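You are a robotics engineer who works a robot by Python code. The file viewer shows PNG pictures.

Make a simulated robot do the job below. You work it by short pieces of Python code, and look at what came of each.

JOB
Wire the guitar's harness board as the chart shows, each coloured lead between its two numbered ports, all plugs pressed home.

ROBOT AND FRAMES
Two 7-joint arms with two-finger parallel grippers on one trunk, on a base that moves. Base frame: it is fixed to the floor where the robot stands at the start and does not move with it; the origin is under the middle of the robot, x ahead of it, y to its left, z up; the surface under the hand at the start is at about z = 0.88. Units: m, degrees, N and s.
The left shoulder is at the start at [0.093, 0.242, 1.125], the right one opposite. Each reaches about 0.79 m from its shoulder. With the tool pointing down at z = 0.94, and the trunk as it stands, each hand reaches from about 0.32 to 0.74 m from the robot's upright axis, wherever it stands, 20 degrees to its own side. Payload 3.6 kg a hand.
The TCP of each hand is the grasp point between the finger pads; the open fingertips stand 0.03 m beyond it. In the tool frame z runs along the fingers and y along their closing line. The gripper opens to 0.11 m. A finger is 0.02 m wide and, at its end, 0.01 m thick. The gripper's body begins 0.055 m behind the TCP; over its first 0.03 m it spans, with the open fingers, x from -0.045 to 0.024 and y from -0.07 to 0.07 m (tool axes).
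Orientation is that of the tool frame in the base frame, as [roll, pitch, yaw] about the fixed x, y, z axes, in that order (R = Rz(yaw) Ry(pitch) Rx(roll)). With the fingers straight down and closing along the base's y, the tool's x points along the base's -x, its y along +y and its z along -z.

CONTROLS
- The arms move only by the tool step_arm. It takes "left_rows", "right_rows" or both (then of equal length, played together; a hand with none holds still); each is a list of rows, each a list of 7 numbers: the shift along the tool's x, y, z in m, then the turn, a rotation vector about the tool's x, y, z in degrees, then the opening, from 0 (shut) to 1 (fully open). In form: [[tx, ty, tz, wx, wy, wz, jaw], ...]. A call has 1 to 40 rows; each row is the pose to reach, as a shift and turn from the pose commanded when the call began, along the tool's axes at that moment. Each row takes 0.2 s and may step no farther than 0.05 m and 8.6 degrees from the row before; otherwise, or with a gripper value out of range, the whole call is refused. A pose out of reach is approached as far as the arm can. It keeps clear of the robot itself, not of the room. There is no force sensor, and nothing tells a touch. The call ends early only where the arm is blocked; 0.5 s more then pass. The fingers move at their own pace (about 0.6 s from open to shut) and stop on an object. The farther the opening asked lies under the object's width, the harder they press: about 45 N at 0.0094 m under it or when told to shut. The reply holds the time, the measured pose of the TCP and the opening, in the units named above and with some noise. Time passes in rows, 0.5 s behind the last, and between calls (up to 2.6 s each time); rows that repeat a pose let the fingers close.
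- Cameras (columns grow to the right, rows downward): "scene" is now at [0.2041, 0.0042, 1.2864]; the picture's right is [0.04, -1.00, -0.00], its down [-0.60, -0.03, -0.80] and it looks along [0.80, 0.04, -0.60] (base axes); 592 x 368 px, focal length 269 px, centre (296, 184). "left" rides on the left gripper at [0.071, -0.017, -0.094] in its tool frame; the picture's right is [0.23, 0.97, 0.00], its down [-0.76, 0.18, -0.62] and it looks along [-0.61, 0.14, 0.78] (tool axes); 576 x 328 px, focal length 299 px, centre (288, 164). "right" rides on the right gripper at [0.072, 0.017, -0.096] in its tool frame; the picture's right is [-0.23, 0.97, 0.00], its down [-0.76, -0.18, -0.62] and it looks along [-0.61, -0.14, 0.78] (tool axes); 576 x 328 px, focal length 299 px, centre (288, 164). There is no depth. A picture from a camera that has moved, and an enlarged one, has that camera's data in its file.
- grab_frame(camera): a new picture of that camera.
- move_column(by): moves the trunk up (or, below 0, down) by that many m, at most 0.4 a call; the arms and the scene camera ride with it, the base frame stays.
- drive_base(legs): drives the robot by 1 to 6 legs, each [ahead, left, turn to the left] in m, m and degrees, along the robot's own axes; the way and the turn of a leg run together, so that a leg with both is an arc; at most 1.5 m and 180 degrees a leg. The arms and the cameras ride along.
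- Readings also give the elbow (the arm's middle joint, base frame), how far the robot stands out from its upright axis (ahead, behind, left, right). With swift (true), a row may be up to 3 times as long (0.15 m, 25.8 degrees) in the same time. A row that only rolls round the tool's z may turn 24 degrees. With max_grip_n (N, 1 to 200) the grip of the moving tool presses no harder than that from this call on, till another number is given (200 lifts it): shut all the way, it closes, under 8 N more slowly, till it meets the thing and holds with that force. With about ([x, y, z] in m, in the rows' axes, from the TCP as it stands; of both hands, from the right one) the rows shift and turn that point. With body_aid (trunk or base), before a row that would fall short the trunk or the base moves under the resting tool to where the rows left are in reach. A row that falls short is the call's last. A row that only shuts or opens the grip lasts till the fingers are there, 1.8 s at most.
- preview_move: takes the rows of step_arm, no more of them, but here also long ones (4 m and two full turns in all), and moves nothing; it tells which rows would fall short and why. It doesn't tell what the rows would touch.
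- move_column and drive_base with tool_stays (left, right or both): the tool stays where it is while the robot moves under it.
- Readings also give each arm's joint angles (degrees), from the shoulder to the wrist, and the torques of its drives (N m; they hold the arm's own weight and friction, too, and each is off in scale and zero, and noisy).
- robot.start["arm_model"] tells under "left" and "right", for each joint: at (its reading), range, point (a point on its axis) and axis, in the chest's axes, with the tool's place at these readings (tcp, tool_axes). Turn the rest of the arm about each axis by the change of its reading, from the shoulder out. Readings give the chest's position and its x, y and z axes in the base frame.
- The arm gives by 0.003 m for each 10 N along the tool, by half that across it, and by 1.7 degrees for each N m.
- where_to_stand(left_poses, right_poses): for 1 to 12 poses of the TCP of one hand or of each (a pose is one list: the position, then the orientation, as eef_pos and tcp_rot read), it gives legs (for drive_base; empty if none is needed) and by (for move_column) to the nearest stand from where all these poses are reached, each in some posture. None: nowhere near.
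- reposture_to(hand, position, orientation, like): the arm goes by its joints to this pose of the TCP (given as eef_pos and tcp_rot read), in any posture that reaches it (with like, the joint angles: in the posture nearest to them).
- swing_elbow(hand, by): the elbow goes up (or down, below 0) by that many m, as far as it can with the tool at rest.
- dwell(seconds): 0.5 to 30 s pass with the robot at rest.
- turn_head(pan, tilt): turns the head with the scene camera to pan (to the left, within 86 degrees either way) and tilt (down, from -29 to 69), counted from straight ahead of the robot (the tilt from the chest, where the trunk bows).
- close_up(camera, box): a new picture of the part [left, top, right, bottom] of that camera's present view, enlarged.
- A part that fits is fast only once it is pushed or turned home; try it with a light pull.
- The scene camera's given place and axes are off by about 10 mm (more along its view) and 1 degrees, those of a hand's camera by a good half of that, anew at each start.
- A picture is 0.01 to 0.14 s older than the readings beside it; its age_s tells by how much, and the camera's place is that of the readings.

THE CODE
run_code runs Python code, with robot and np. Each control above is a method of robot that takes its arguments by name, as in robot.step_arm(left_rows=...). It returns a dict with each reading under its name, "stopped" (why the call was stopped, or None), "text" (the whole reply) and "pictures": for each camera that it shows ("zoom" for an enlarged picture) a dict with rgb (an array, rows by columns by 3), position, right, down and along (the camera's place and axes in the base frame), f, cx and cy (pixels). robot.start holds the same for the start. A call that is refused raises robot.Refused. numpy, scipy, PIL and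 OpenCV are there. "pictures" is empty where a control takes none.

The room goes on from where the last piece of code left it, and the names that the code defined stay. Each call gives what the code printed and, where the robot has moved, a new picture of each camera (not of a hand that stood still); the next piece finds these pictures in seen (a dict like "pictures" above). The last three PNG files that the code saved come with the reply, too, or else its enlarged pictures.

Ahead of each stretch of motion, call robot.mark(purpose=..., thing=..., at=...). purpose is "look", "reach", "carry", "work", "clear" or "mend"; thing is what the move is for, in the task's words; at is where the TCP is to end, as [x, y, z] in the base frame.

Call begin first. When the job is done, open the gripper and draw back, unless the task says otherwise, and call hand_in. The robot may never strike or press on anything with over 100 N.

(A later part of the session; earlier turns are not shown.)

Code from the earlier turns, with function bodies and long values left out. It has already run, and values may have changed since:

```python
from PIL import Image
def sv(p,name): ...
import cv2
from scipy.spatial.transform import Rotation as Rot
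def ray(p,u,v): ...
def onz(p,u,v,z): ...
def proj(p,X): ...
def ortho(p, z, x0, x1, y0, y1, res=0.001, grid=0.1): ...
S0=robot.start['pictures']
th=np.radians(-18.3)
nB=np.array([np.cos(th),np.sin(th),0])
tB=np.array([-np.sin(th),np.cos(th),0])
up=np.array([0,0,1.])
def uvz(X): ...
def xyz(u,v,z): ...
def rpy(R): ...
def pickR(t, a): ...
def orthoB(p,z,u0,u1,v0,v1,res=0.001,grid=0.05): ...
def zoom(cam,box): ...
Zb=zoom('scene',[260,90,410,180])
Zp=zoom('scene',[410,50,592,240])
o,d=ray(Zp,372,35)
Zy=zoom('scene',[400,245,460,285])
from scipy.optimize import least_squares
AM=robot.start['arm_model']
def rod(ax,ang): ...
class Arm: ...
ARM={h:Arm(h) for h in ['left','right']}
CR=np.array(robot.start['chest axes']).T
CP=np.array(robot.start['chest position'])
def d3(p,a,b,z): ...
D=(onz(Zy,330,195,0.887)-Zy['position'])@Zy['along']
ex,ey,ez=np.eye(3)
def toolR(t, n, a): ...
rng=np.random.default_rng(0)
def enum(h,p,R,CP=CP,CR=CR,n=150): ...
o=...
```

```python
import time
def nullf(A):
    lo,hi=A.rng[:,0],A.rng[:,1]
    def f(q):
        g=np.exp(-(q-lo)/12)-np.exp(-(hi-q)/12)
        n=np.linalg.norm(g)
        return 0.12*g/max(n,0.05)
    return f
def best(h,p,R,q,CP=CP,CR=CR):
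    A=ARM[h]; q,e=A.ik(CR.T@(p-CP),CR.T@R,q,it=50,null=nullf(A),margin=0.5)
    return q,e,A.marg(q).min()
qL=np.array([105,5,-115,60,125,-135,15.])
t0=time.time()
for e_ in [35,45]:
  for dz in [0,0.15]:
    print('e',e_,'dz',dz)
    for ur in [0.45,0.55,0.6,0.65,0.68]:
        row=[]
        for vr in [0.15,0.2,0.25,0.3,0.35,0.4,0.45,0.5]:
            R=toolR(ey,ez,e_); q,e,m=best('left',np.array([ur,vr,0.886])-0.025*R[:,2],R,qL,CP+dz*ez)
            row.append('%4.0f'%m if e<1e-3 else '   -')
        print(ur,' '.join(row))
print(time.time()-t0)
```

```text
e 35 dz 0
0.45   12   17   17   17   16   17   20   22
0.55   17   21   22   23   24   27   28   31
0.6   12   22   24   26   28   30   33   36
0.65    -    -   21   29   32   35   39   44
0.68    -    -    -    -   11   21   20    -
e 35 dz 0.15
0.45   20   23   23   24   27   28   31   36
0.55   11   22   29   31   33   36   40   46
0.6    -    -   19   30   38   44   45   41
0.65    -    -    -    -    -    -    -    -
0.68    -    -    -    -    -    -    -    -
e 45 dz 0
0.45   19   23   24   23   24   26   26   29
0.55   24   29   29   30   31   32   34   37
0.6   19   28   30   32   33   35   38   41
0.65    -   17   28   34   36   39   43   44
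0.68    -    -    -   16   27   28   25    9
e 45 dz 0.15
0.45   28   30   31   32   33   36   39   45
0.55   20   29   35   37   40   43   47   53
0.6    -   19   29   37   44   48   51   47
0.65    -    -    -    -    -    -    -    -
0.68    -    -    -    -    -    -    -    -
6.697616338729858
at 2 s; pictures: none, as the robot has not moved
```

```python
ST=dict(r_ for r_ in robot.start.items())
def upd(r):
    for k,v in r.items():
        if k not in('pictures','text','stopped'): ST[k]=v
    return r
def pose(h): return np.array(ST[h+'_eef_pos']),Rot.from_euler('xyz',ST[h+'_tcp_rot'],degrees=True).as_matrix()
def tiles(cam,nx=3,ny=3):
    W,H=(592,368) if cam=='scene' else (576,328)
    out=[]
    for j in range(ny):
        for i in range(nx):
            out.append(zoom(cam,[W*i/nx,H*j/ny,W*(i+1)/nx,H*(j+1)/ny]))
    return out
T1={c:tiles(c) for c in ['scene','left','right']}
def zoom_at(cam,X,full,k=6):
    W,H=(592,368) if cam=='scene' else (576,328)
    c=proj(full,X); w,hh=W/k,H/k
    l=np.clip(c[0]-w/2,0,W-w); t=np.clip(c[1]-hh/2,0,H-hh)
    return zoom(cam,[l,t,l+w,t+hh])
def draw(p,lines=(),pts=(),sc=1,col=(255,0,0)):
    im=np.ascontiguousarray(np.asarray(p['rgb']).astype('uint8'))
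    if sc!=1: im=cv2.resize(im,None,fx=sc,fy=sc,interpolation=cv2.INTER_CUBIC)
    for L in lines:
        uv=proj(p,np.array(L))*sc-0.5
        cv2.polylines(im,[np.round(uv*16).astype('int32')],False,col,1,cv2.LINE_AA,4)
    for X in pts:
        uv=proj(p,X)*sc-0.5; cv2.circle(im,tuple(int(x) for x in np.round(uv*16)),3*16,col,1,cv2.LINE_AA,4)
    return im
def mosaic(ims,nc,name):
    h=max(i.shape[0] for i in ims); w=max(i.shape[1] for i in ims); nr=(len(ims)+nc-1)//nc
    M=np.zeros((nr*h,nc*w,3),'uint8')
    for k,i in enumerate(ims): M[k//nc*h:k//nc*h+i.shape[0],k%nc*w:k%nc*w+i.shape[1]]=i
    Image.fromarray(M).save(name)
ims=[]; FZ={}
for h in ['left','right']:
    p,R=pose(h); full=robot.grab_frame(camera=h)['pictures'][h]
    print(h,R.T@(full['position']-p),R.T@full['right'],R.T@full['down'],R.T@full['along'])
    for s in [-1,1]:
        pad=np.array([[0.01,s*.055,-0.02],[0.01,s*.055,0.03],[-0.01,s*.055,0.03],[-0.01,s*.055,-0.02]])@R.T+p
        z=zoom_at(h,p+R@np.array([0,s*0.055,0.02]),full,4); FZ[h,s]=z
        ims.append(draw(z,[pad]))
mosaic(ims,2,'a.png')
print(z['f'],z['cx'],z['cy'],z['position'])
```

```text
left [ 0.0705 -0.0175 -0.0933] [0.2292 0.9734 0.0009] [-0.7608  0.1797 -0.6236] [-0.6072  0.1422  0.7818]
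right [ 0.0717  0.0174 -0.0963] [-0.2271  0.9739  0.0027] [-0.7614 -0.1758 -0.6241] [-0.6073 -0.1437  0.7814]
1195.1 -205.2 392.0 [ 0.286  -0.2951  1.2213]
at 2 s; pictures: a.png
```

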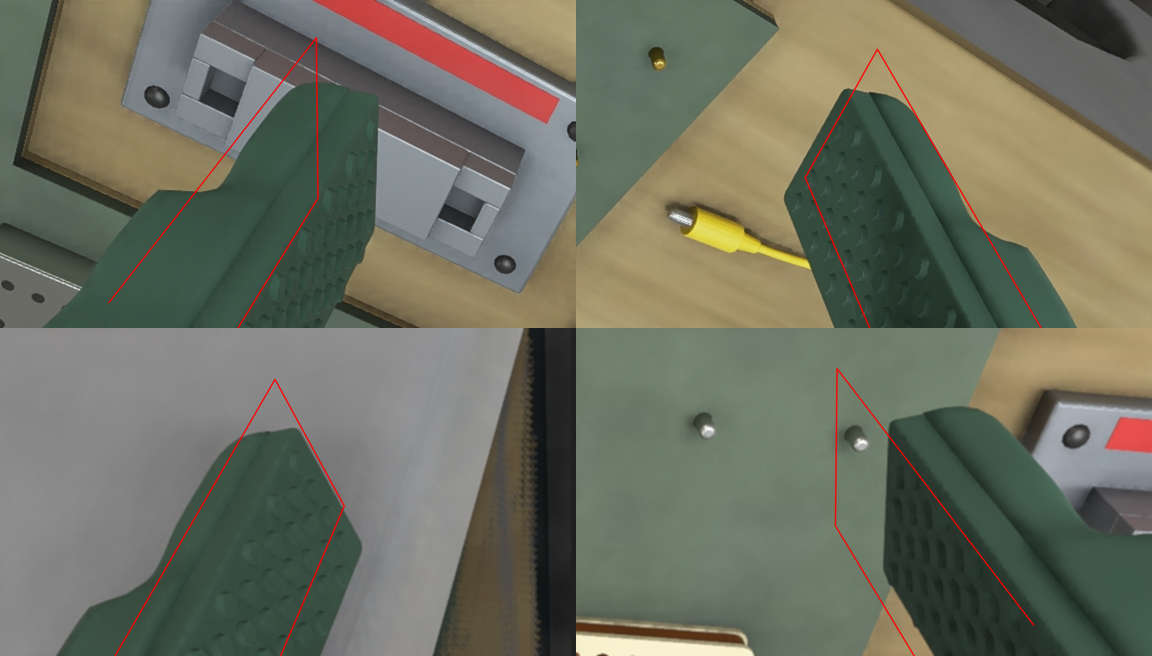

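```python
HEAD0=np.degrees(th)
def base(): 
    x,y,hd=ST['robot x, y, heading']; return np.array([x,y,0.]),hd
def leg_to(u,v,hd_rel=0,frm=None):
    b,hd=base() if frm is None else frm
    d=xyz(u,v,0)-b; c,s=np.cos(np.radians(hd)),np.sin(np.radians(hd))
    dl=np.array([c*d[0]+s*d[1],-s*d[0]+c*d[1]]); T=np.radians(HEAD0+hd_rel-hd)
    if abs(T)>1e-4:
        V=np.array([[np.sin(T),-(1-np.cos(T))],[1-np.cos(T),np.sin(T)]])/T; dl=np.linalg.solve(V,dl)
    return [float(dl[0]),float(dl[1]),float(np.degrees(T))]
def status():
    b,hd=base(); print('t',ST['time'],'base uv',uvz(b)[:2],'hd',round(hd-HEAD0,1),'out',ST['stands out'],'chest',uvz(np.array(ST['chest position'])),'pitch',round(np.degrees(np.arcsin(ST['chest axes'][2][0]*np.cos(np.radians(hd))+ST['chest axes'][2][1]*np.sin(np.radians(hd)))),1))
    for h in ['left','right']:
        p,R=pose(h); print(' ',h,uvz(p),'z',uvz(R[:,2]).round(2),'w',ST[h+'_width'],'q',ST[h+'_joint angles'],'elbow',uvz(np.array(ST[h+'_elbow'])).round(2))
def drive(u,v,hd=0,**k):
    r=upd(robot.drive_base(legs=[leg_to(u,v,hd)],**k))
    if r['stopped']: print('STOPPED',r['stopped'])
    return r
robot.mark(purpose='reach',thing='yellow lead',at=list(xyz(0.47,0.655,0.91)))
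r=drive(-0.02,0.45,0); print(r['text'][:200])
upd(robot.turn_head(pan=12,tilt=42)); status()
```

```text
time: 4.3
left_eef_pos: [0.5195, 0.3261, 1.1403]
left_tcp_rot: [-179.9, -0.2, 161.7]
left_width: 0.11
left_joint angles: [143.5, 16.6, -100.5, 98.9, 163.2, -105.7, 110.9]
left_joint torques: [13.46, 1
t 5.8 base uv [-0.0218  0.4459] hd 0.1 out [0.467, 0.271, 0.363, 0.595] chest [0.0539 0.4446 1.1295] pitch 11.8
  left [0.391  0.4733 1.1403] z [-0. -0. -1.] w 0.11 q [143.5, 16.6, -100.5, 98.8, 163.2, -105.7, 110.9] elbow [0.31 0.75 1.33]
  right [0.3371 0.1331 1.1248] z [-0. -0. -1.] w 0.11 q [157.6, 69.2, -113.3, 124.2, -105.3, 130.8, -172.5] elbow [ 0.16 -0.08  1.23]
at 6 s; pictures: scene, right, left
```

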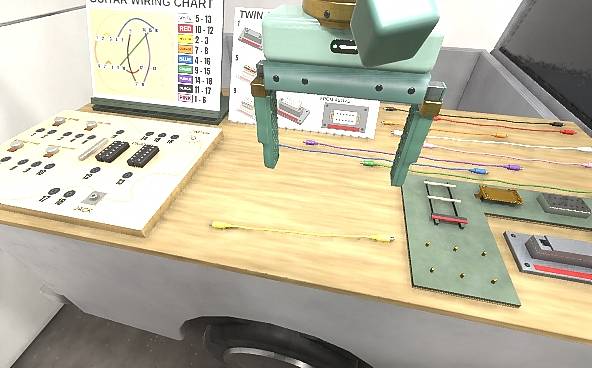

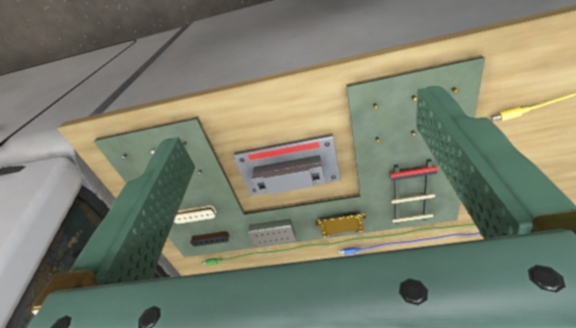

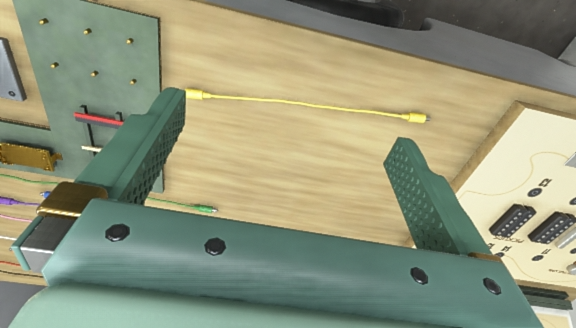

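```python
T2={c:tiles(c) for c in ['scene','left','right']}
F2={c:robot.grab_frame(camera=c)['pictures'][c] for c in ['scene','left','right']}
z1=zoom('scene',[0,105,225,235]); sv(z1,'a.png')
z2=zoom_at('scene',xyz(0.695,0.92,0.9),F2['scene']); z3=zoom_at('left',xyz(0.536,0.94,0.9),F2['left']); z4=zoom_at('left',xyz(0.47,0.27,0.88),F2['left'],3); z5=zoom_at('scene',xyz(0.47,0.27,0.88),F2['scene'],4)
mosaic([z['rgb'] for z in (z2,z3,z4,z5)],2,'b.png')
Image.fromarray(orthoB(F2['scene'],0.88,0.3,1.1,-0.25,1.3,0.0012,0.1)).save('c.png')
```

```text
at 6 s; pictures: a.png, b.png, c.png
```

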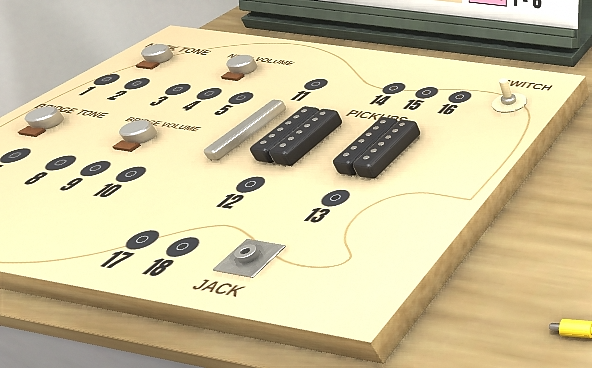

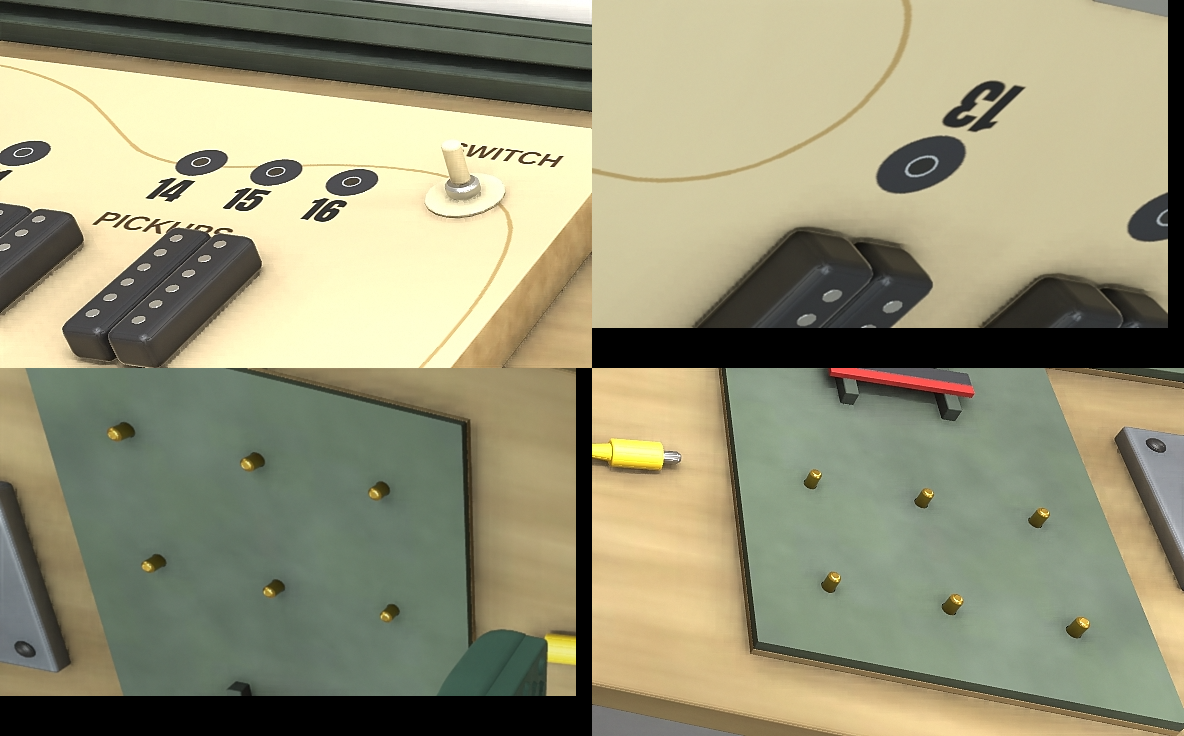

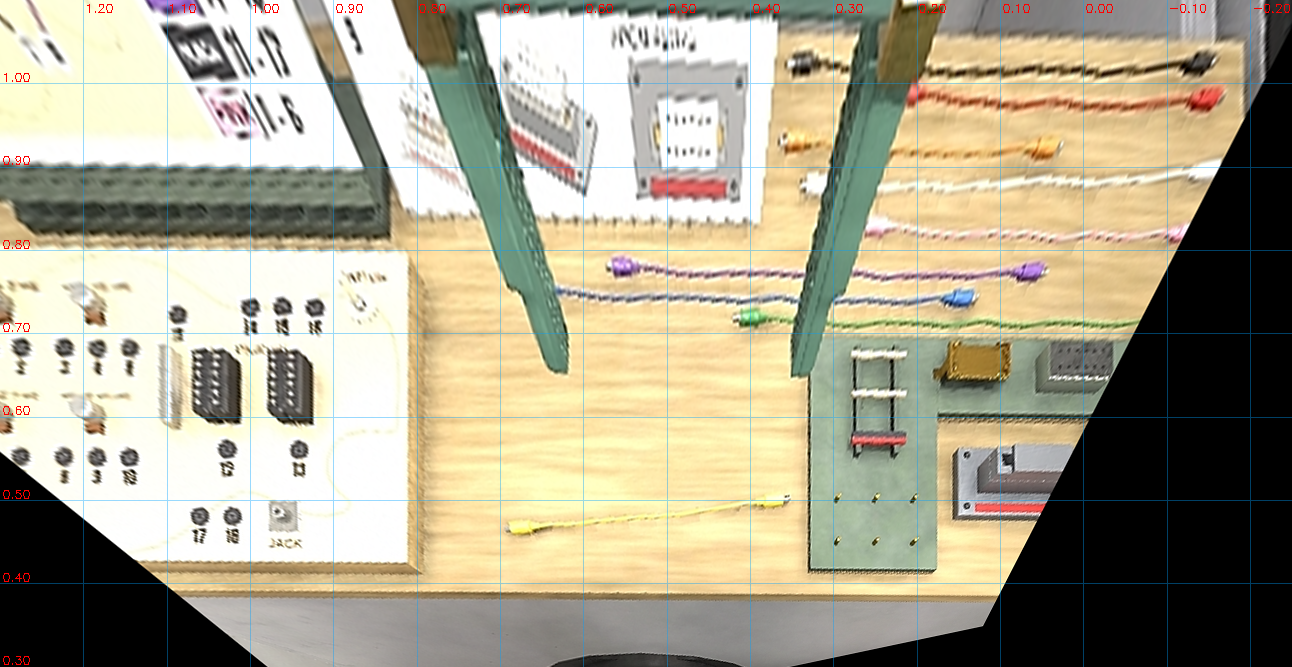

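```python
from scipy import ndimage as ndi
PORT0={1:(0.648,1.248),2:(0.648,1.212),3:(0.648,1.163),4:(0.648,1.127),5:(0.648,1.091),6:(0.527,1.251),7:(0.527,1.215),8:(0.527,1.166),9:(0.527,1.130),10:(0.527,1.094),11:(0.685,1.037),12:(0.536,0.985),13:(0.536,0.904),14:(0.695,0.956),15:(0.695,0.92),16:(0.695,0.884),17:(0.461,1.016),18:(0.461,0.98)}
LM={k:xyz(u,v,0.90) for k,(u,v) in PORT0.items()}
for i,(u,v) in enumerate([(0.45,0.295),(0.45,0.25),(0.45,0.205),(0.50,0.295),(0.50,0.25),(0.50,0.205)]): LM['b%d'%i]=xyz(u,v-0.002,0.886)
CAL={c:np.zeros(6) for c in ['scene','left','right']}
def cor(p,cam,c=None):
    c=CAL[cam] if c is None else c
    R=np.stack([p['right'],p['down'],p['along']],1); U,_,Vt=np.linalg.svd(R); R=U@Vt
    R2=R@Rot.from_rotvec(c[3:]).as_matrix(); q=dict(p); q['position']=np.array(p['position'])+R@c[:3]
    q['right'],q['down'],q['along']=R2.T; q['raw']=p; q['cam']=cam; return q
def meta(p): return {k:v for k,v in p.items() if k not in('rgb','raw')}
def sample(p,P):
    uv=(proj(p,P)-0.5).astype('float32'); rgb=np.asarray(p['rgb']).astype('uint8')
    ok=(uv[...,0]>=0)&(uv[...,0]<=rgb.shape[1]-1)&(uv[...,1]>=0)&(uv[...,1]<=rgb.shape[0]-1)&(((P-p['position'])@p['along'])>0)
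    return cv2.remap(rgb,uv[...,0],uv[...,1],cv2.INTER_LINEAR),ok
def det_port(p,X,win=0.03,tol=0.014,res=0.0002,dbg=None):
    g=np.arange(-win,win,res); A,B=np.meshgrid(g,g,indexing='ij'); P=X+A[...,None]*nB+B[...,None]*tB
    im,ok=sample(p,P)
    if ok.mean()<0.2: return None
    gr=im.astype(float).mean(-1); hi=np.percentile(gr[ok],75); lo=np.percentile(gr[ok],6)
    if hi-lo<40: return None
    m=ndi.binary_fill_holes((gr<(hi+lo)/2)&ok); m=ndi.binary_opening(m,iterations=6)
    lab,n=ndi.label(m); bestc=None
    for i in range(1,n+1):
        b=lab==i; r=np.sqrt(b.sum()/np.pi)*res
        if not 0.0085<r<0.0125: continue
        if (ndi.binary_dilation(b,iterations=2)&~ok).any(): continue
        a_,b_=A[b].mean(),B[b].mean(); ev=np.linalg.eigvalsh(np.cov(A[b],B[b]))
        fill=r*r/(4*np.sqrt(ev[0]*ev[1]))
        if ev[0]/ev[1]<0.8 or fill<0.993 or np.hypot(a_,b_)>tol: continue
        if bestc is None or np.hypot(a_,b_)<bestc[0]: bestc=(np.hypot(a_,b_),X+a_*nB+b_*tB,r)
    if bestc is None: return None
    if dbg is not None: dbg.append(bestc[2])
    return proj(p,bestc[1])
def det_pin(p,X,tol=0.016):
    im=np.asarray(p['rgb']).astype(float); c=proj(p,X); D=(X-p['position'])@p['along']; s=p['f']/D
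    if D<0 or not(0<c[0]<im.shape[1] and 0<c[1]<im.shape[0]): return None
    m=(im[...,0]>im[...,1]*1.0)&(im[...,0]-im[...,2]>18); m=ndi.binary_fill_holes(ndi.binary_closing(m,iterations=1))
    lab,n=ndi.label(m); out=None
    for i,sl in enumerate(ndi.find_objects(lab)):
        b=lab[sl]==i+1; a=b.sum()/s**2
        if not 12e-6<a<70e-6: continue
        if sl[0].start<3 or sl[1].start<3 or sl[0].stop>im.shape[0]-3 or sl[1].stop>im.shape[1]-3: continue
        yy,xx=np.nonzero(b); cc=np.array([xx.mean()+sl[1].start+0.5,yy.mean()+sl[0].start+0.5]); d=np.linalg.norm(cc-c)/s
        if d<tol and (out is None or d<out[0]): out=(d,cc)
    return None if out is None else out[1]
OBS=[]; rad=[]
def harvest(cam,pics,stand,view,keys=None):
    got={}
    for p in pics:
        q=cor(p,cam)
        for k in (keys or LM):
            X=LM[k]; c=proj(q,X); H,W=p['rgb'].shape[:2]
            if k in got or (X-q['position'])@q['along']<0 or not(-30<c[0]<W+30 and -30<c[1]<H+30): continue
            d=det_port(q,X,dbg=rad) if isinstance(k,int) else (det_pin(q,X) if k[0]=='b' else None)
            if d is not None: got[k]=1; OBS.append(dict(cam=cam,p=meta(p),k=k,px=d,stand=stand,view=view))
    return list(got)
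print(harvest('scene',T1['scene']+[Zb],0,'s1')); print(harvest('left',T1['left'],0,'l1')); print(harvest('right',T1['right'],0,'r1'))
print(harvest('scene',T2['scene']+[z1,z2,z5],1,'s2')); print(harvest('left',[z3,z4]+T2['left'],1,'l2')); print(harvest('right',T2['right'],1,'r2'))
print(harvest('scene',[S0['scene']],0,'s0',['b%d'%i for i in range(6)]))
print(np.median(rad))
```

```text
[2, 6, 7, 8, 10, 11, 12, 13, 15, 16, 17, 18, 'b0', 'b1', 'b2', 'b3', 'b4', 'b5', 1, 3, 4, 5, 9, 14]
['b2', 'b0', 'b3', 'b4', 'b5', 13]
[]
[12, 13, 17, 18, 'b0', 'b1', 'b2', 'b4', 'b5', 'b3']
[13, 11]
['b5']
['b0', 'b1', 'b5']
0.010491499351491894
at 6 s; pictures: none, as the robot has not moved
```

```python
from scipy.sparse import lil_matrix
ZB=[0.90]; STAND={}; VIEW={}
CAMS=['scene','left','right']
def stand_apply(q,s):
    # small rigid error of the base reading
    Rz=Rot.from_rotvec([0,0,s[2]]).as_matrix(); q=dict(q); o=q['position']
    q['position']=o+np.array([s[0],s[1],0])
    for k in('right','down','along'): q[k]=Rz@q[k]
    return q
def BA(verbose=True,extra=None):
    keys=sorted({o['k'] for o in OBS},key=str); stands=sorted({o['stand'] for o in OBS}); views=sorted({o['view'] for o in OBS})
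    ki={k:19+3*i for i,k in enumerate(keys)}; n0=19+3*len(keys); si={s:n0+3*i for i,s in enumerate(stands)}; n1=n0+3*len(stands); vi={v:n1+6*i for i,v in enumerate(views)}
    x0=np.r_[np.concatenate([CAL[c] for c in CAMS]),ZB[0],np.concatenate([LM[k] for k in keys]),np.zeros(3*len(stands)+6*len(views))]
    Rr=[];
    for o in OBS:
        R=np.stack([o['p']['right'],o['p']['down'],o['p']['along']],1); U,_,Vt=np.linalg.svd(R); Rr.append(U@Vt)
    Rr=np.array(Rr); Pp=np.array([o['p']['position'] for o in OBS]); nn=np.array([(o['px']-[o['p']['cx'],o['p']['cy']])/o['p']['f'] for o in OBS])
    sig=np.array([np.hypot(0.5/o['p']['f'],0.0003 if not str(o['k']).startswith('b') else 0.001) for o in OBS])
    ci=np.array([6*CAMS.index(o['cam']) for o in OBS]); kk=np.array([ki[o['k']] for o in OBS]); ss=np.array([si[o['stand']] for o in OBS]); vv=np.array([vi[o['view']] for o in OBS]); a3=np.arange(3)
    pk=[ki[k]+2 for k in keys if isinstance(k,int)]
    def res(x):
        ct=x[ci[:,None]+a3]+x[vv[:,None]+a3]; cr=x[ci[:,None]+3+a3]+x[vv[:,None]+3+a3]; s=x[ss[:,None]+a3]
        pos=Pp+np.einsum('nij,nj->ni',Rr,ct)+s*[1,1,0]; R=Rot.from_rotvec(s*[0,0,1]).as_matrix()@Rr@Rot.from_rotvec(cr).as_matrix()
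        Y=np.einsum('nji,nj->ni',R,x[kk[:,None]+a3]-pos); e=(Y[:,:2]/Y[:,2:]-nn)/sig[:,None]
        e=e/np.sqrt(np.sqrt(1+(e**2).sum(1,keepdims=True)/9))
        pr=[x[:3]/0.010,x[3:6]/0.017,x[6:9]/0.005,x[9:12]/0.010,x[12:15]/0.005,x[15:18]/0.010,(x[pk]-x[18])/0.00005,(x[19:n0]-x0[19:n0])/0.05,
            x[n0:n1]/np.tile([0.0007,0.0007,0.001],len(stands)),x[n1:]/np.tile([0.0003]*3+[0.0012]*3,len(views))]
        if extra: pr.append(extra(x))
        return np.r_[e.ravel(),np.concatenate(pr)]
    s=least_squares(res,x0,x_scale=0.001,method='trf',max_nfev=30); x=s.x
    for i,c in enumerate(CAMS): CAL[c]=x[6*i:6*i+6].copy()
    ZB[0]=x[18]
    for k in keys: LM[k]=x[ki[k]:ki[k]+3].copy()
    for k in LM:
        if isinstance(k,int): LM[k][2]=ZB[0]
    for k in stands: STAND[k]=x[si[k]:si[k]+3]
    for k in views: VIEW[k]=x[vi[k]:vi[k]+6]
    sd=np.sqrt(np.diag(np.linalg.inv(s.jac.T@s.jac)))
    e=s.fun[:2*len(OBS)].reshape(-1,2)
    if verbose:
        print('n',len(OBS),'rms',np.sqrt((e**2).mean()).round(2),'ZB',x[18].round(4),'+-',sd[18].round(4))
        for i,c in enumerate(CAMS): print(c,(CAL[c][:3]*1e3).round(1),np.degrees(CAL[c][3:]).round(2),'sd',(sd[6*i:6*i+3]*1e3).round(1),np.degrees(sd[6*i+3:6*i+6]).round(2))
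        print('bad',[(o['view'],o['k'],r_.round(1)) for o,r_ in zip(OBS,e) if np.linalg.norm(r_)>3])
    return s
_=BA()
for it in range(2):
    OBS.clear()
    print(harvest('scene',[Zb]+T1['scene'],0,'s1')); print(harvest('left',T1['left'],0,'l1')); print(harvest('right',T1['right'],0,'r1'))
    print(harvest('scene',[z2,z5]+T2['scene']+[z1],1,'s2')); print(harvest('left',[z3,z4]+T2['left'],1,'l2')); print(harvest('right',T2['right'],1,'r2'))
    _=BA()
for k in LM: print(k,uvz(LM[k]))
```

```text
n 46 rms 0.13 ZB 0.8966 +- 0.0053
scene [1.8 0.1 7.7] [ 0.   -0.06 -0.66] sd [2.5 3.7 2.6] [0.21 0.26 0.15]
left [-2.6 -4.3 -9.8] [ 0.02  0.32 -0.38] sd [2.4 3.1 3.3] [0.31 0.32 0.24]
right [-3.9 -3.6  0.8] [ 0.32 -0.38 -0.13] sd [3.5 3.6 4.9] [0.48 0.45 0.56]
bad []
[1, 3, 4, 5, 6, 8, 9, 10, 11, 12, 13, 14, 15, 16, 17, 18, 7, 'b0', 'b1', 'b2', 'b3', 'b4', 'b5']
['b2', 'b0', 'b1', 'b3', 'b4', 'b5', 12, 13]
[]
[14, 15, 16, 'b0', 'b1', 'b2', 'b3', 'b4', 'b5', 1, 2, 3, 4, 5, 8, 9, 10, 11, 12, 13, 17, 18]
[13, 'b0', 'b1', 'b2', 'b3', 'b4', 'b5', 11]
['b0', 'b1', 'b5', 'b4']
n 65 rms 0.1 ZB 0.8971 +- 0.0041
scene [0.6 0.4 7.1] [ 0.06 -0.05 -0.61] sd [1.6 3.  2.5] [0.12 0.18 0.15]
left [ -2.4  -3.7 -12.3] [ 0.06  0.29 -0.38] sd [1.6 2.7 2.7] [0.22 0.21 0.18]
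right [-3.1 -4.7  4.4] [ 0.16 -0.37 -0.56] sd [3.2 3.5 3. ] [0.44 0.43 0.36]
bad []
[1, 3, 4, 5, 6, 8, 9, 10, 11, 12, 13, 14, 15, 16, 17, 18, 7, 'b0', 'b1', 'b2', 'b3', 'b4', 'b5']
['b2', 'b0', 'b1', 'b3', 'b4', 'b5', 12, 13]
[]
[14, 15, 16, 'b0', 'b1', 'b2', 'b3', 'b4', 'b5', 1, 2, 3, 4, 5, 8, 9, 10, 11, 12, 13, 17, 18]
[13, 'b0', 'b1', 'b2', 'b3', 'b4', 'b5', 11]
['b0', 'b1', 'b5', 'b4']
n 65 rms 0.1 ZB 0.897 +- 0.0041
scene [0.6 0.4 7.1] [ 0.06 -0.06 -0.61] sd [1.6 3.  2.5] [0.12 0.18 0.15]
left [ -2.4  -3.7 -12.3] [ 0.07  0.29 -0.38] sd [1.6 2.7 2.7] [0.22 0.21 0.18]
right [-3.1 -4.7  4.4] [ 0.16 -0.37 -0.56] sd [3.2 3.5 3. ] [0.44 0.43 0.36]
bad []
1 [0.6486 1.2575 0.897 ]
2 [0.6487 1.2211 0.897 ]
3 [0.6489 1.173  0.897 ]
4 [0.6491 1.137  0.897 ]
5 [0.6492 1.1008 0.897 ]
6 [0.5261 1.2564 0.897 ]
7 [0.5263 1.2202 0.897 ]
8 [0.5266 1.1724 0.897 ]
9 [0.5268 1.1363 0.897 ]
10 [0.527  1.1001 0.897 ]
11 [0.6877 1.0476 0.897 ]
12 [0.5375 0.9917 0.897 ]
13 [0.5379 0.9114 0.897 ]
14 [0.6983 0.9674 0.897 ]
15 [0.6984 0.9313 0.897 ]
16 [0.6986 0.8953 0.897 ]
17 [0.4622 1.0213 0.897 ]
18 [0.4623 0.9852 0.897 ]
b0 [0.4511 0.2997 0.8869]
b1 [0.4514 0.2544 0.8864]
b2 [0.4517 0.2094 0.8866]
b3 [0.5013 0.2999 0.8867]
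b4 [0.5015 0.2548 0.8866]
b5 [0.5018 0.2096 0.8865]
at 6 s; pictures: none, as the robot has not moved
```

```python
FING=[]
for (h,s),pp in {('left',-1):[(379,96),(378,228)],('left',1):[(269,88),(207,196)],('right',-1):[(299,100),(364,219)],('right',1):[(314,93),(307,246)]}.items():
    p=np.array(robot.start[h+'_eef_pos']); R=Rot.from_euler('xyz',robot.start[h+'_tcp_rot'],degrees=True).as_matrix()
    for sx,px in zip([1,-1],pp): FING.append((h,meta(FZ[h,s]),p,R,s,sx,np.array(px)+0.5))
def fing_fit(x,ret=False):
    # finger size (tip z, half width, pad y) is solved linearly inside
    A=[];b=[]
    for h,m,p,R,s,sx,px in FING:
        i=6*CAMS.index(h); q=cor(m,h,x[i:i+6]); o,d=ray(q,*px); o=R.T@(o-p); d=R.T@d
        M=np.array([[0,sx,0],[0,0,s],[1,0,0.]]); Pm=np.eye(3)-np.outer(d,d)
        A.append(Pm@M/0.0005); b.append(Pm@o/0.0005)
    w=np.array([0.002,0.001,0.0006]); A.append(np.diag(1/w)); b.append(np.array([0.03,0.01,0.055])/w)
    A=np.vstack(A); b=np.concatenate(b); g=np.linalg.lstsq(A,b,rcond=None)[0]
    return g if ret else A@g-b
s=BA(extra=fing_fit); print('finger',fing_fit(s.x,True),fing_fit(s.x).round(1))
def grab(cam): return cor(robot.grab_frame(camera=cam)['pictures'][cam],cam)
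def look(cam,X,k=6,full=None):
    full=full or grab(cam); return cor(zoom_at(cam,X,full,k),cam)
# plug model: s along the tip direction from the body's centre
PR,PL,PINL,PINR=0.006,0.022,0.010,0.0024
def circ(c,t,r,n=24):
    a=np.cross(t,[0.3,0.5,0.81]); a/=np.linalg.norm(a); b=np.cross(t,a); w=np.linspace(0,2*np.pi,n,endpoint=False)
    return c+r*(np.outer(np.cos(w),a)+np.outer(np.sin(w),b))
def plug_parts(c,t):
    return [np.vstack([circ(c+t*PL/2,t,PR),circ(c-t*PL/2,t,PR)]),np.vstack([circ(c-t*PL/2,t,0.0035),circ(c-t*(PL/2+0.010),t,0.002)]),
            np.vstack([circ(c+t*PL/2,t,PINR),circ(c+t*(PL/2+PINL-0.002),t,PINR),circ(c+t*(PL/2+PINL),t,0.001)])]
def hull2(p,P):
    uv=proj(p,P).astype('float32'); return cv2.convexHull(uv)[:,0,:]
def over(p,plugs=(),lines=(),pts=(),col=(255,0,255)):
    im=draw(p,lines,pts,col=(255,0,0))
    for c,t in plugs:
        for P in plug_parts(c,t): cv2.polylines(im,[np.round((hull2(p,P)-0.5)*16).astype('int32')],True,col,1,cv2.LINE_AA,4)
    return im
ims=[];YZ={}
for cam,X in [('scene',xyz(0.468,0.672,0.886)),('left',xyz(0.468,0.672,0.886)),('scene',xyz(0.5,0.372,0.886)),('right',xyz(0.5,0.372,0.886))]:
    z=look(cam,X); YZ[len(ims)]=z; ims.append(over(z,[(X,tB*np.sign(X@tB-0.5))]))
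mosaic(ims,2,'a.png')
```

```text
n 65 rms 0.1 ZB 0.8987 +- 0.0029
scene [ 0.9 -0.8  6. ] [ 0.07 -0.07 -0.6 ] sd [1.4 1.8 1.6] [0.12 0.16 0.13]
left [ -2.7  -2.6 -13.6] [ 0.09  0.31 -0.37] sd [0.6 1.1 1.7] [0.19 0.19 0.14]
right [-3.2 -6.9  4.4] [-0.17 -0.31 -0.34] sd [0.8 1.2 1.7] [0.27 0.25 0.19]
bad []
finger [0.0304 0.0095 0.0548] [ 0.3  0.3  0.2 -0.3 -0.5 -0.3  0.1  0.   0.  -0.1  0.2 -0.2  0.1  0.   0.1 -0.   0.1  0.  -0.3 -0.1 -0.1  0.3  0.1  0.2  0.2 -0.5 -0.3]
at 6 s; pictures: a.png
```

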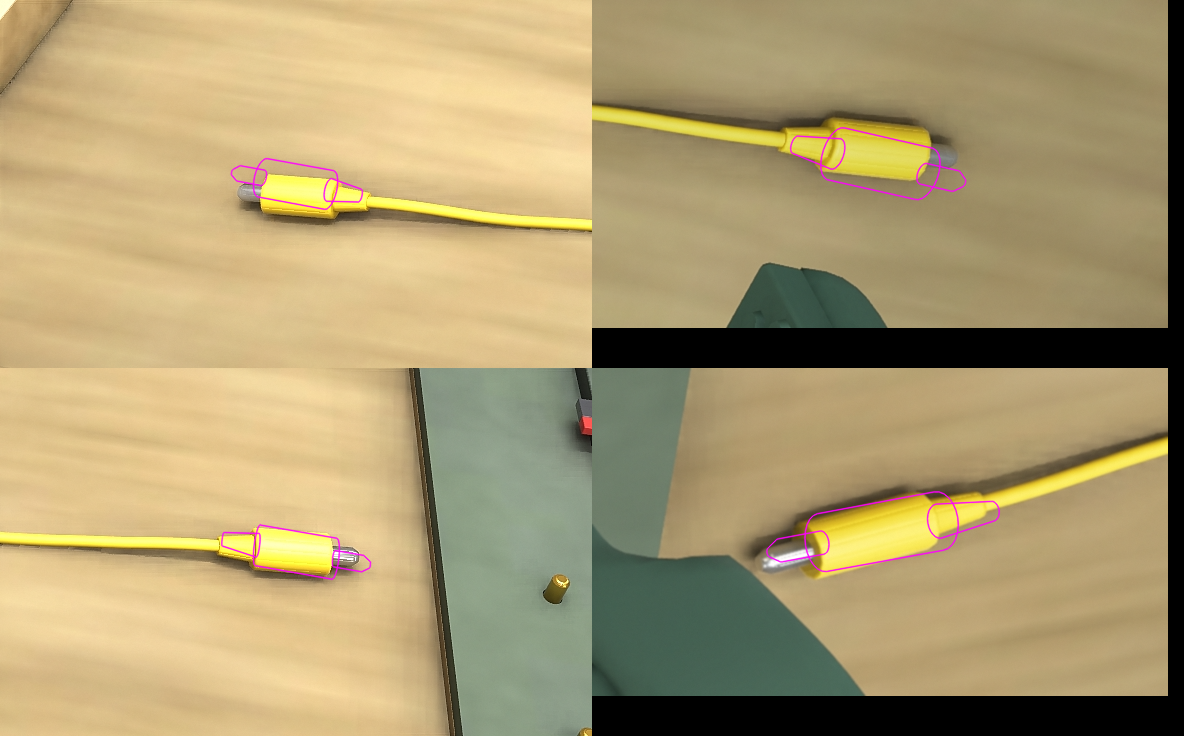

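```python
def cmask(rgb,col):
    hsv=cv2.cvtColor(cv2.GaussianBlur(np.asarray(rgb).astype('uint8'),(3,3),0),cv2.COLOR_RGB2HSV).astype(int); H,S,V=hsv[...,0],hsv[...,1],hsv[...,2]
    m={'yellow':(H>=21)&(H<=36)&(S>145)&(V>110),'orange':(H>=6)&(H<=24)&(S>165)&(V>110),'red':((H<6)|(H>171))&(S>130)&(V>60),'blue':(H>=98)&(H<=120)&(S>110)&(V>50),
       'green':(H>=48)&(H<=76)&(S>115)&(V>50),'purple':(H>=124)&(H<=152)&(S>70),'pink':((H>=150)|(H<4))&(S>25)&(S<150)&(V>100),'white':(S<45)&(V>130),'black':(V<85)&(S<90)}[col]
    return ndi.binary_fill_holes(ndi.binary_closing(m,iterations=2)).astype('float32')
def sdist(poly,xy):
    a=poly; b=np.roll(poly,-1,0); e=b-a; L=np.linalg.norm(e,axis=1); k=L>1e-4; a,e,L=a[k],e[k],L[k]
    n=np.stack([e[:,1],-e[:,0]],1)/L[:,None]
    if ((poly.mean(0)-a)*n).sum()>0: n=-n
    return (xy@n.T-(a*n).sum(1)).max(1)
def hull64(p,P):
    uv=proj(p,P); return uv[cv2.convexHull(uv.astype('float32'),returnPoints=False)[:,0]]
def tdir(hd): return np.cos(np.radians(hd))*nB+np.sin(np.radians(hd))*tB   # heading in bench axes: 0 = into the bench, 90 = left
ZT=[0.880]
def fit_lying(pics,col,X,hd,freez=False,rad=0.03,sig=(0.004,0.0015,0.0004)):
    x=np.r_[uvz(X)[:2],hd/1000,ZT[0]+PR]
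    for sg in sig:
        D=[]
        for p in pics:
            c=xyz(x[0],x[1],x[3]); s=p['f']/((c-p['position'])@p['along']); m=cv2.GaussianBlur(cmask(p['rgb'],col),(0,0),max(0.7,sg*s*0.8)); cc=proj(p,c)
            st=max(1,int(s*0.0005)); yy,xx=np.mgrid[0:m.shape[0]:st,0:m.shape[1]:st]; k=np.hypot(xx-cc[0],yy-cc[1])<rad*s
            D.append((p,np.stack([xx[k],yy[k]],1)+0.5,m[yy[k],xx[k]],max(0.7,sg*s*0.8)*0.58))
        def res(y):
            c=xyz(y[0],y[1],y[3] if freez else x[3]); t=tdir(y[2]*1000); out=[]
            for p,xy,m,w in D:
                pr=plug_parts(c,t); d=np.minimum(sdist(hull64(p,pr[0]),xy),sdist(hull64(p,pr[1]),xy))
                out.append(1/(1+np.exp(np.clip(d/w,-30,30)))-m)
            return np.concatenate(out)
        y=least_squares(res,x if freez else x[:3],x_scale=0.001,diff_step=None,max_nfev=25).x; x[:len(y)]=y
    return xyz(x[0],x[1],x[3]),x[2]*1000
cL,hL=fit_lying([YZ[0],YZ[1]],'yellow',xyz(0.466,0.672,0.886),95,True); cR,hR=fit_lying([YZ[2],YZ[3]],'yellow',xyz(0.5,0.372,0.886),-85,True)
print(uvz(cL),hL,uvz(cR),hR)
mosaic([over(YZ[i],[(cL,tdir(hL)) if i<2 else (cR,tdir(hR))]) for i in range(4)],2,'a.png')
```

```text
[0.4668 0.6701 0.8816] 97.25975063763602 [0.5025 0.374  0.8823] -83.11680171284733
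at 6 s; pictures: a.png
```

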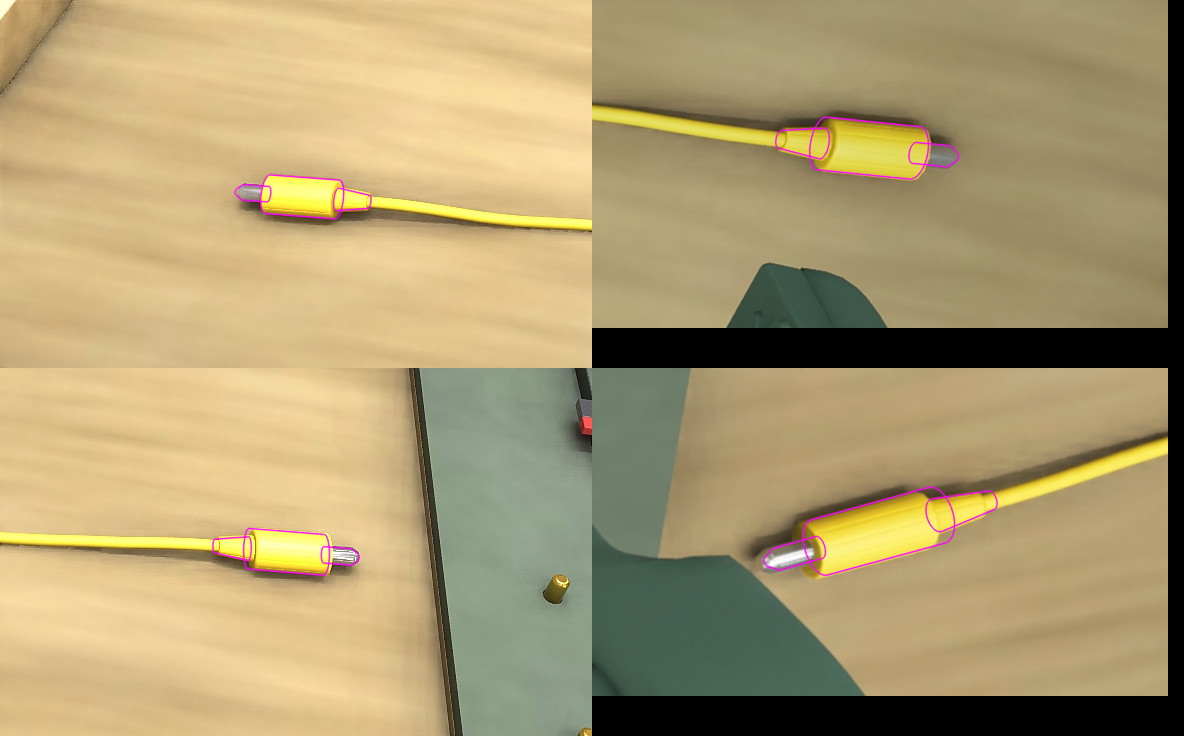

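```python
ZT[0]=0.876
from scipy.spatial.transform import Slerp
def path(wps,start,v=0.2,w=38.,sm=0.5,hold=0):
    """wps: list of (pos,R,jaw[,speed]); gives poses 0.2 s apart, corners rounded and ends eased"""
    P=[start[0]];Q=[start[1]];J=[start[2]];T=[0.]
    for wp in wps:
        p,R,j=wp[:3]; vv=wp[3] if len(wp)>3 else v
        ang=np.degrees(np.linalg.norm(Rot.from_matrix(Q[-1].T@R).as_rotvec()))
        T.append(T[-1]+max(np.linalg.norm(p-P[-1])/vv,ang/w,0.1)); P.append(np.array(p));Q.append(R);J.append(J[-1] if j is None else j)
    n=int(np.ceil((T[-1]+sm)/0.2-1e-6)); T=np.array(T)*(n*0.2-sm)/T[-1]; P=np.array(P); sl=Slerp(T,Rot.from_matrix(np.array(Q))); out=[]
    for i in range(1,n+1):
        ts=np.clip(i*0.2-np.linspace(0,sm,11),0,T[-1])
        out.append((np.array([np.interp(ts,T,P[:,k]).mean() for k in range(3)]),sl(ts).mean().as_matrix(),float(np.interp(ts,T,J).mean())))
    return out+[out[-1]]*hold
JAW={'left':1.,'right':1.}
def cur(h): p,R=pose(h); return (p,R,JAW[h])
def to_rows(tr,ref): return [[float(a) for a in np.r_[ref[1].T@(p-ref[0]),np.degrees(Rot.from_matrix(ref[1].T@R).as_rotvec()),np.clip(j,0,1)]] for p,R,j in tr]
def pad(trs):
    n=max(len(t) for t in trs.values()); return {h:t+[t[-1]]*(n-len(t)) for h,t in trs.items()},n
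def preview(trs):
    trs,n=pad(trs); k=list(range(n)) if n<=40 else [int(round(i)) for i in np.linspace(0,n-1,40)]
    return robot.preview_move(**{h+'_rows':to_rows([t[i] for i in k],cur(h)) for h,t in trs.items()})['text']
def run(trs,check=True,**kw):
    trs,n=pad(trs)
    if check:
        t=preview(trs)
        if 'would fall short' in t: print('PREVIEW:',t); return False
    ref={h:cur(h) for h in trs}
    for i in range(0,n,40):
        r=upd(robot.step_arm(**{h+'_rows':to_rows(t[i:i+40],ref[h]) for h,t in trs.items()},**kw))
        for h,t in trs.items(): ref[h]=t[min(i+39,n-1)]; JAW[h]=ref[h][2]
        if r['stopped']: print('STOPPED',r['stopped']); print(r['text']); return False
    for h,t in trs.items():
        p,R=pose(h); print(h,'err mm',(uvz(p-t[-1][0])*1e3).round(1),'deg',np.degrees(Rot.from_matrix(t[-1][1].T@R).as_rotvec()).round(2),'rows',n,'w',ST[h+'_width'])
    return True
def chest(): return np.array(ST['chest position']),np.array(ST['chest axes']).T
def sim(h,tr,q=None,ch=None,every=3):
    cp,cr=ch or chest(); q=np.array(ST[h+'_joint angles']) if q is None else q; A=ARM[h]
    for i,(p,R,j) in enumerate(tr):
        q,e=A.ik(cr.T@(p-cp),cr.T@R,q,it=16,null=nullf(A),margin=0.5)
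        if every and (i%every==0 or i==len(tr)-1 or e>1e-3): print(i,q.round(0),'m',A.marg(q).min().round(0),'e',round(e,4),'elbow',uvz(cr@A.fk(q,True)[2][3]+cp).round(2))
    return q
FT=0.0304
def grasp_pose(c,hd,a=35,Tt=0.002,gap=0.0012):
    t=tdir(hd); R=toolR(t,up,a); Tn=0.0095*np.cos(np.radians(a))+gap-PR
    return c+Tt*t+Tn*up-FT*R[:,2],R
cL[2]=cR[2]=ZT[0]+PR
g,R=grasp_pose(cL,hL)
trL=path([(g+0.08*up,R,0.3)],cur('left'))
print(len(trL),preview({'left':trL})); sim('left',trL)
```

```text
16 left hand would fall short: row 3, 4, 5, 6, 7, 8, 9, 10, 11, 12, 13, 14, 15, 16 (row 3: joint 5 at its end (1 is at the shoulder); short by 0.017 m and 7.0 degrees; another posture of the arm reaches the last pose; with body_aid the robot looks for a place from which the rows are in reach)
0 [ 140.   17.  -97.   99.  163. -110.  113.] m 1.0 e 0.0 elbow [0.32 0.75 1.31]
1 [ 137.   18.  -95.   98.  164. -115.  113.] m 0.0 e 0.0033 elbow [0.33 0.75 1.3 ]
2 [ 134.   18.  -96.   96.  164. -121.  109.] m 0.0 e 0.0156 elbow [0.33 0.75 1.29]
3 [ 134.   17.  -99.   95.  164. -124.  103.] m 0.0 e 0.0286 elbow [0.33 0.75 1.29]
4 [ 136.   16. -105.   93.  164. -125.   94.] m 0.0 e 0.0397 elbow [0.33 0.74 1.29]
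5 [ 137.   14. -110.   92.  164. -125.   86.] m 0.0 e 0.048 elbow [0.33 0.74 1.3 ]
6 [ 138.   12. -116.   91.  164. -126.   77.] m 0.0 e 0.0529 elbow [0.33 0.73 1.3 ]
7 [ 139.   10. -120.   90.  164. -126.   69.] m 0.0 e 0.0538 elbow [0.33 0.72 1.3 ]
8 [ 139.    8. -124.   89.  164. -127.   62.] m 0.0 e 0.0504 elbow [0.33 0.71 1.3 ]
9 [ 138.    7. -128.   89.  164. -127.   55.] m 0.0 e 0.0428 elbow [0.34 0.7  1.3 ]
10 [ 137.    6. -130.   89.  164. -128.   49.] m 0.0 e 0.0315 elbow [0.34 0.7  1.29]
11 [ 135.    5. -132.   90.  164. -130.   44.] m 0.0 e 0.0174 elbow [0.34 0.69 1.28]
12 [ 133.    5. -132.   90.  164. -132.   41.] m 0.0 e 0.002 elbow [0.35 0.69 1.27]
15 [ 128.    6. -133.   92.  157. -136.   35.] m 7.0 e 0.0 elbow [0.36 0.7  1.25]
at 6 s; pictures: scene
```

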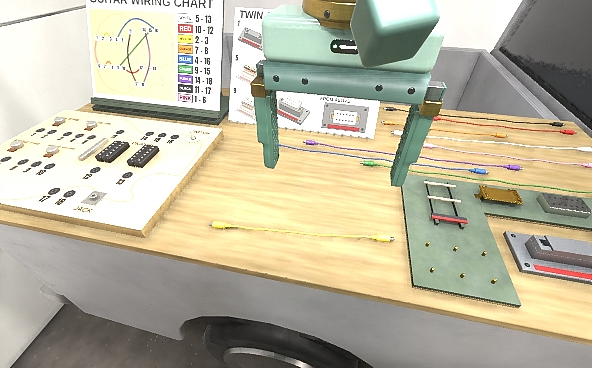

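```python
def solve(h,p,R,q=None,ch=None):
    cp,cr=ch or chest(); return best(h,p,R,np.array(ST[h+'_joint angles']) if q is None else q,cp,cr)
def jway(h,p,R,jaw,qseed=None,q0=None,start=None,n=8,ch=None,vb=True):
    """waypoints along a joint-space sweep to (p,R)"""
    cp,cr=ch or chest(); A=ARM[h]; q0=np.array(ST[h+'_joint angles']) if q0 is None else q0; start=start or cur(h)
    q1,e,m=solve(h,p,R,q0 if qseed is None else qseed,(cp,cr))
    if vb: print(h,'goal q',q1.round(0),'margin',round(m),'err',round(e,4))
    def F(q): a,b=A.fk(q); return cr@a+cp,cr@b
    p0,R0=F(q0); p1,R1=F(q1); out=[]
    for s in np.linspace(0,1,n+1)[1:]:
        a,b=F(q0+s*(q1-q0)); a=a+(1-s)*(start[0]-p0)+s*(p-p1)
        out.append((a,b if s<1 else R,start[2]+s*(jaw-start[2])))
    return out
wp=jway('left',g+0.08*up,R,0.3)
trL=path(wp,cur('left'))
print(np.array([uvz(t[0]) for t in trL]).round(3))
print(len(trL),preview({'left':trL})); sim('left',trL)
```

```text
left goal q [ 128.    6. -133.   92.  157. -136.   35.] margin 7 err 0.0
[[0.393 0.476 1.136]
 [0.399 0.483 1.126]
 [0.408 0.495 1.11 ]
 [0.417 0.508 1.094]
 [0.425 0.521 1.078]
 [0.431 0.534 1.064]
 [0.438 0.547 1.051]
 [0.443 0.561 1.039]
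 [0.448 0.574 1.028]
 [0.453 0.587 1.018]
 [0.457 0.6   1.009]
 [0.46  0.613 1.001]
 [0.464 0.626 0.993]
 [0.467 0.637 0.987]
 [0.469 0.645 0.984]
 [0.47  0.647 0.982]]
16 every row is in reach
0 [ 140.   17.  -97.   99.  162. -110.  113.] m 2.0 e 0.0 elbow [0.32 0.75 1.31]
3 [ 132.   16.  -98.   97.  162. -123.  104.] m 2.0 e 0.0 elbow [0.34 0.75 1.28]
6 [ 131.   14. -108.   96.  161. -129.   86.] m 3.0 e 0.0 elbow [0.35 0.74 1.27]
9 [ 130.   12. -118.   94.  160. -132.   66.] m 4.0 e 0.0 elbow [0.35 0.72 1.26]
12 [ 129.    8. -128.   92.  159. -135.   47.] m 5.0 e 0.0 elbow [0.36 0.71 1.25]
15 [ 128.    6. -133.   92.  157. -137.   36.] m 7.0 e 0.0 elbow [0.36 0.7  1.25]
at 6 s; pictures: scene
```

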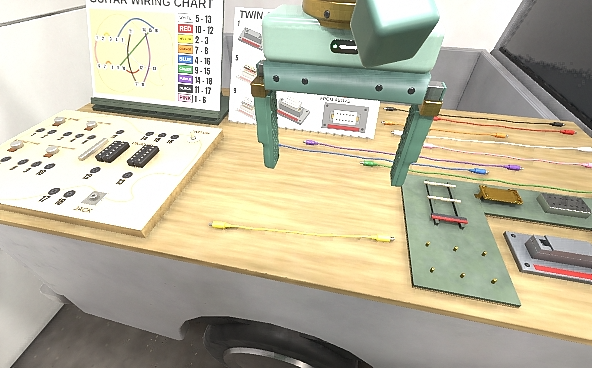

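```python
robot.mark(purpose='reach',thing='yellow lead, left plug',at=list(g))
run({'left':trL}); status()
def harvest_now(cam,stand,view,keys=None,k=6):
    full=grab(cam); H,W=full['rgb'].shape[:2]; got=[]; todo=[]
    for key in (keys or list(LM)):
        c=proj(full,LM[key])
        if (LM[key]-full['position'])@full['along']>0.03 and 5<c[0]<W-5 and 5<c[1]<H-5: todo.append(key)
    for key in todo:
        if key in got: continue
        D=(LM[key]-full['position'])@full['along']; kk=float(np.clip(D/0.07,1.5,k))
        z=zoom_at(cam,LM[key],full,kk); got+=harvest(cam,[z],stand,view,[t for t in todo if t not in got])
    return got
print(harvest_now('left',1,'l3'))
z=look('left',cL,4); YZ['l3']=z
Image.fromarray(over(z,[(cL,tdir(hL))])).save('a.png')
```

```text
left err mm [-0.2 -1.7  0.9] deg [-0.11  0.    0.15] rows 16 w 0.0329
t 9.8 base uv [-0.0218  0.4459] hd 0.1 out [0.57, 0.271, 0.33, 0.595] chest [0.0537 0.4446 1.1301] pitch 11.8
  left [0.4695 0.6457 0.9833] z [-0.1   0.81 -0.57] w 0.0329 q [126.6, 7.7, -130.2, 91.5, 159.3, -141.5, 40.1] elbow [0.36 0.71 1.24]
  right [0.3371 0.1329 1.1247] z [-0. -0. -1.] w 0.11 q [157.5, 69.2, -113.3, 124.2, -105.3, 130.7, -172.5] elbow [ 0.16 -0.08  1.23]
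[15, 16]
at 10 s; pictures: scene, left, a.png
```

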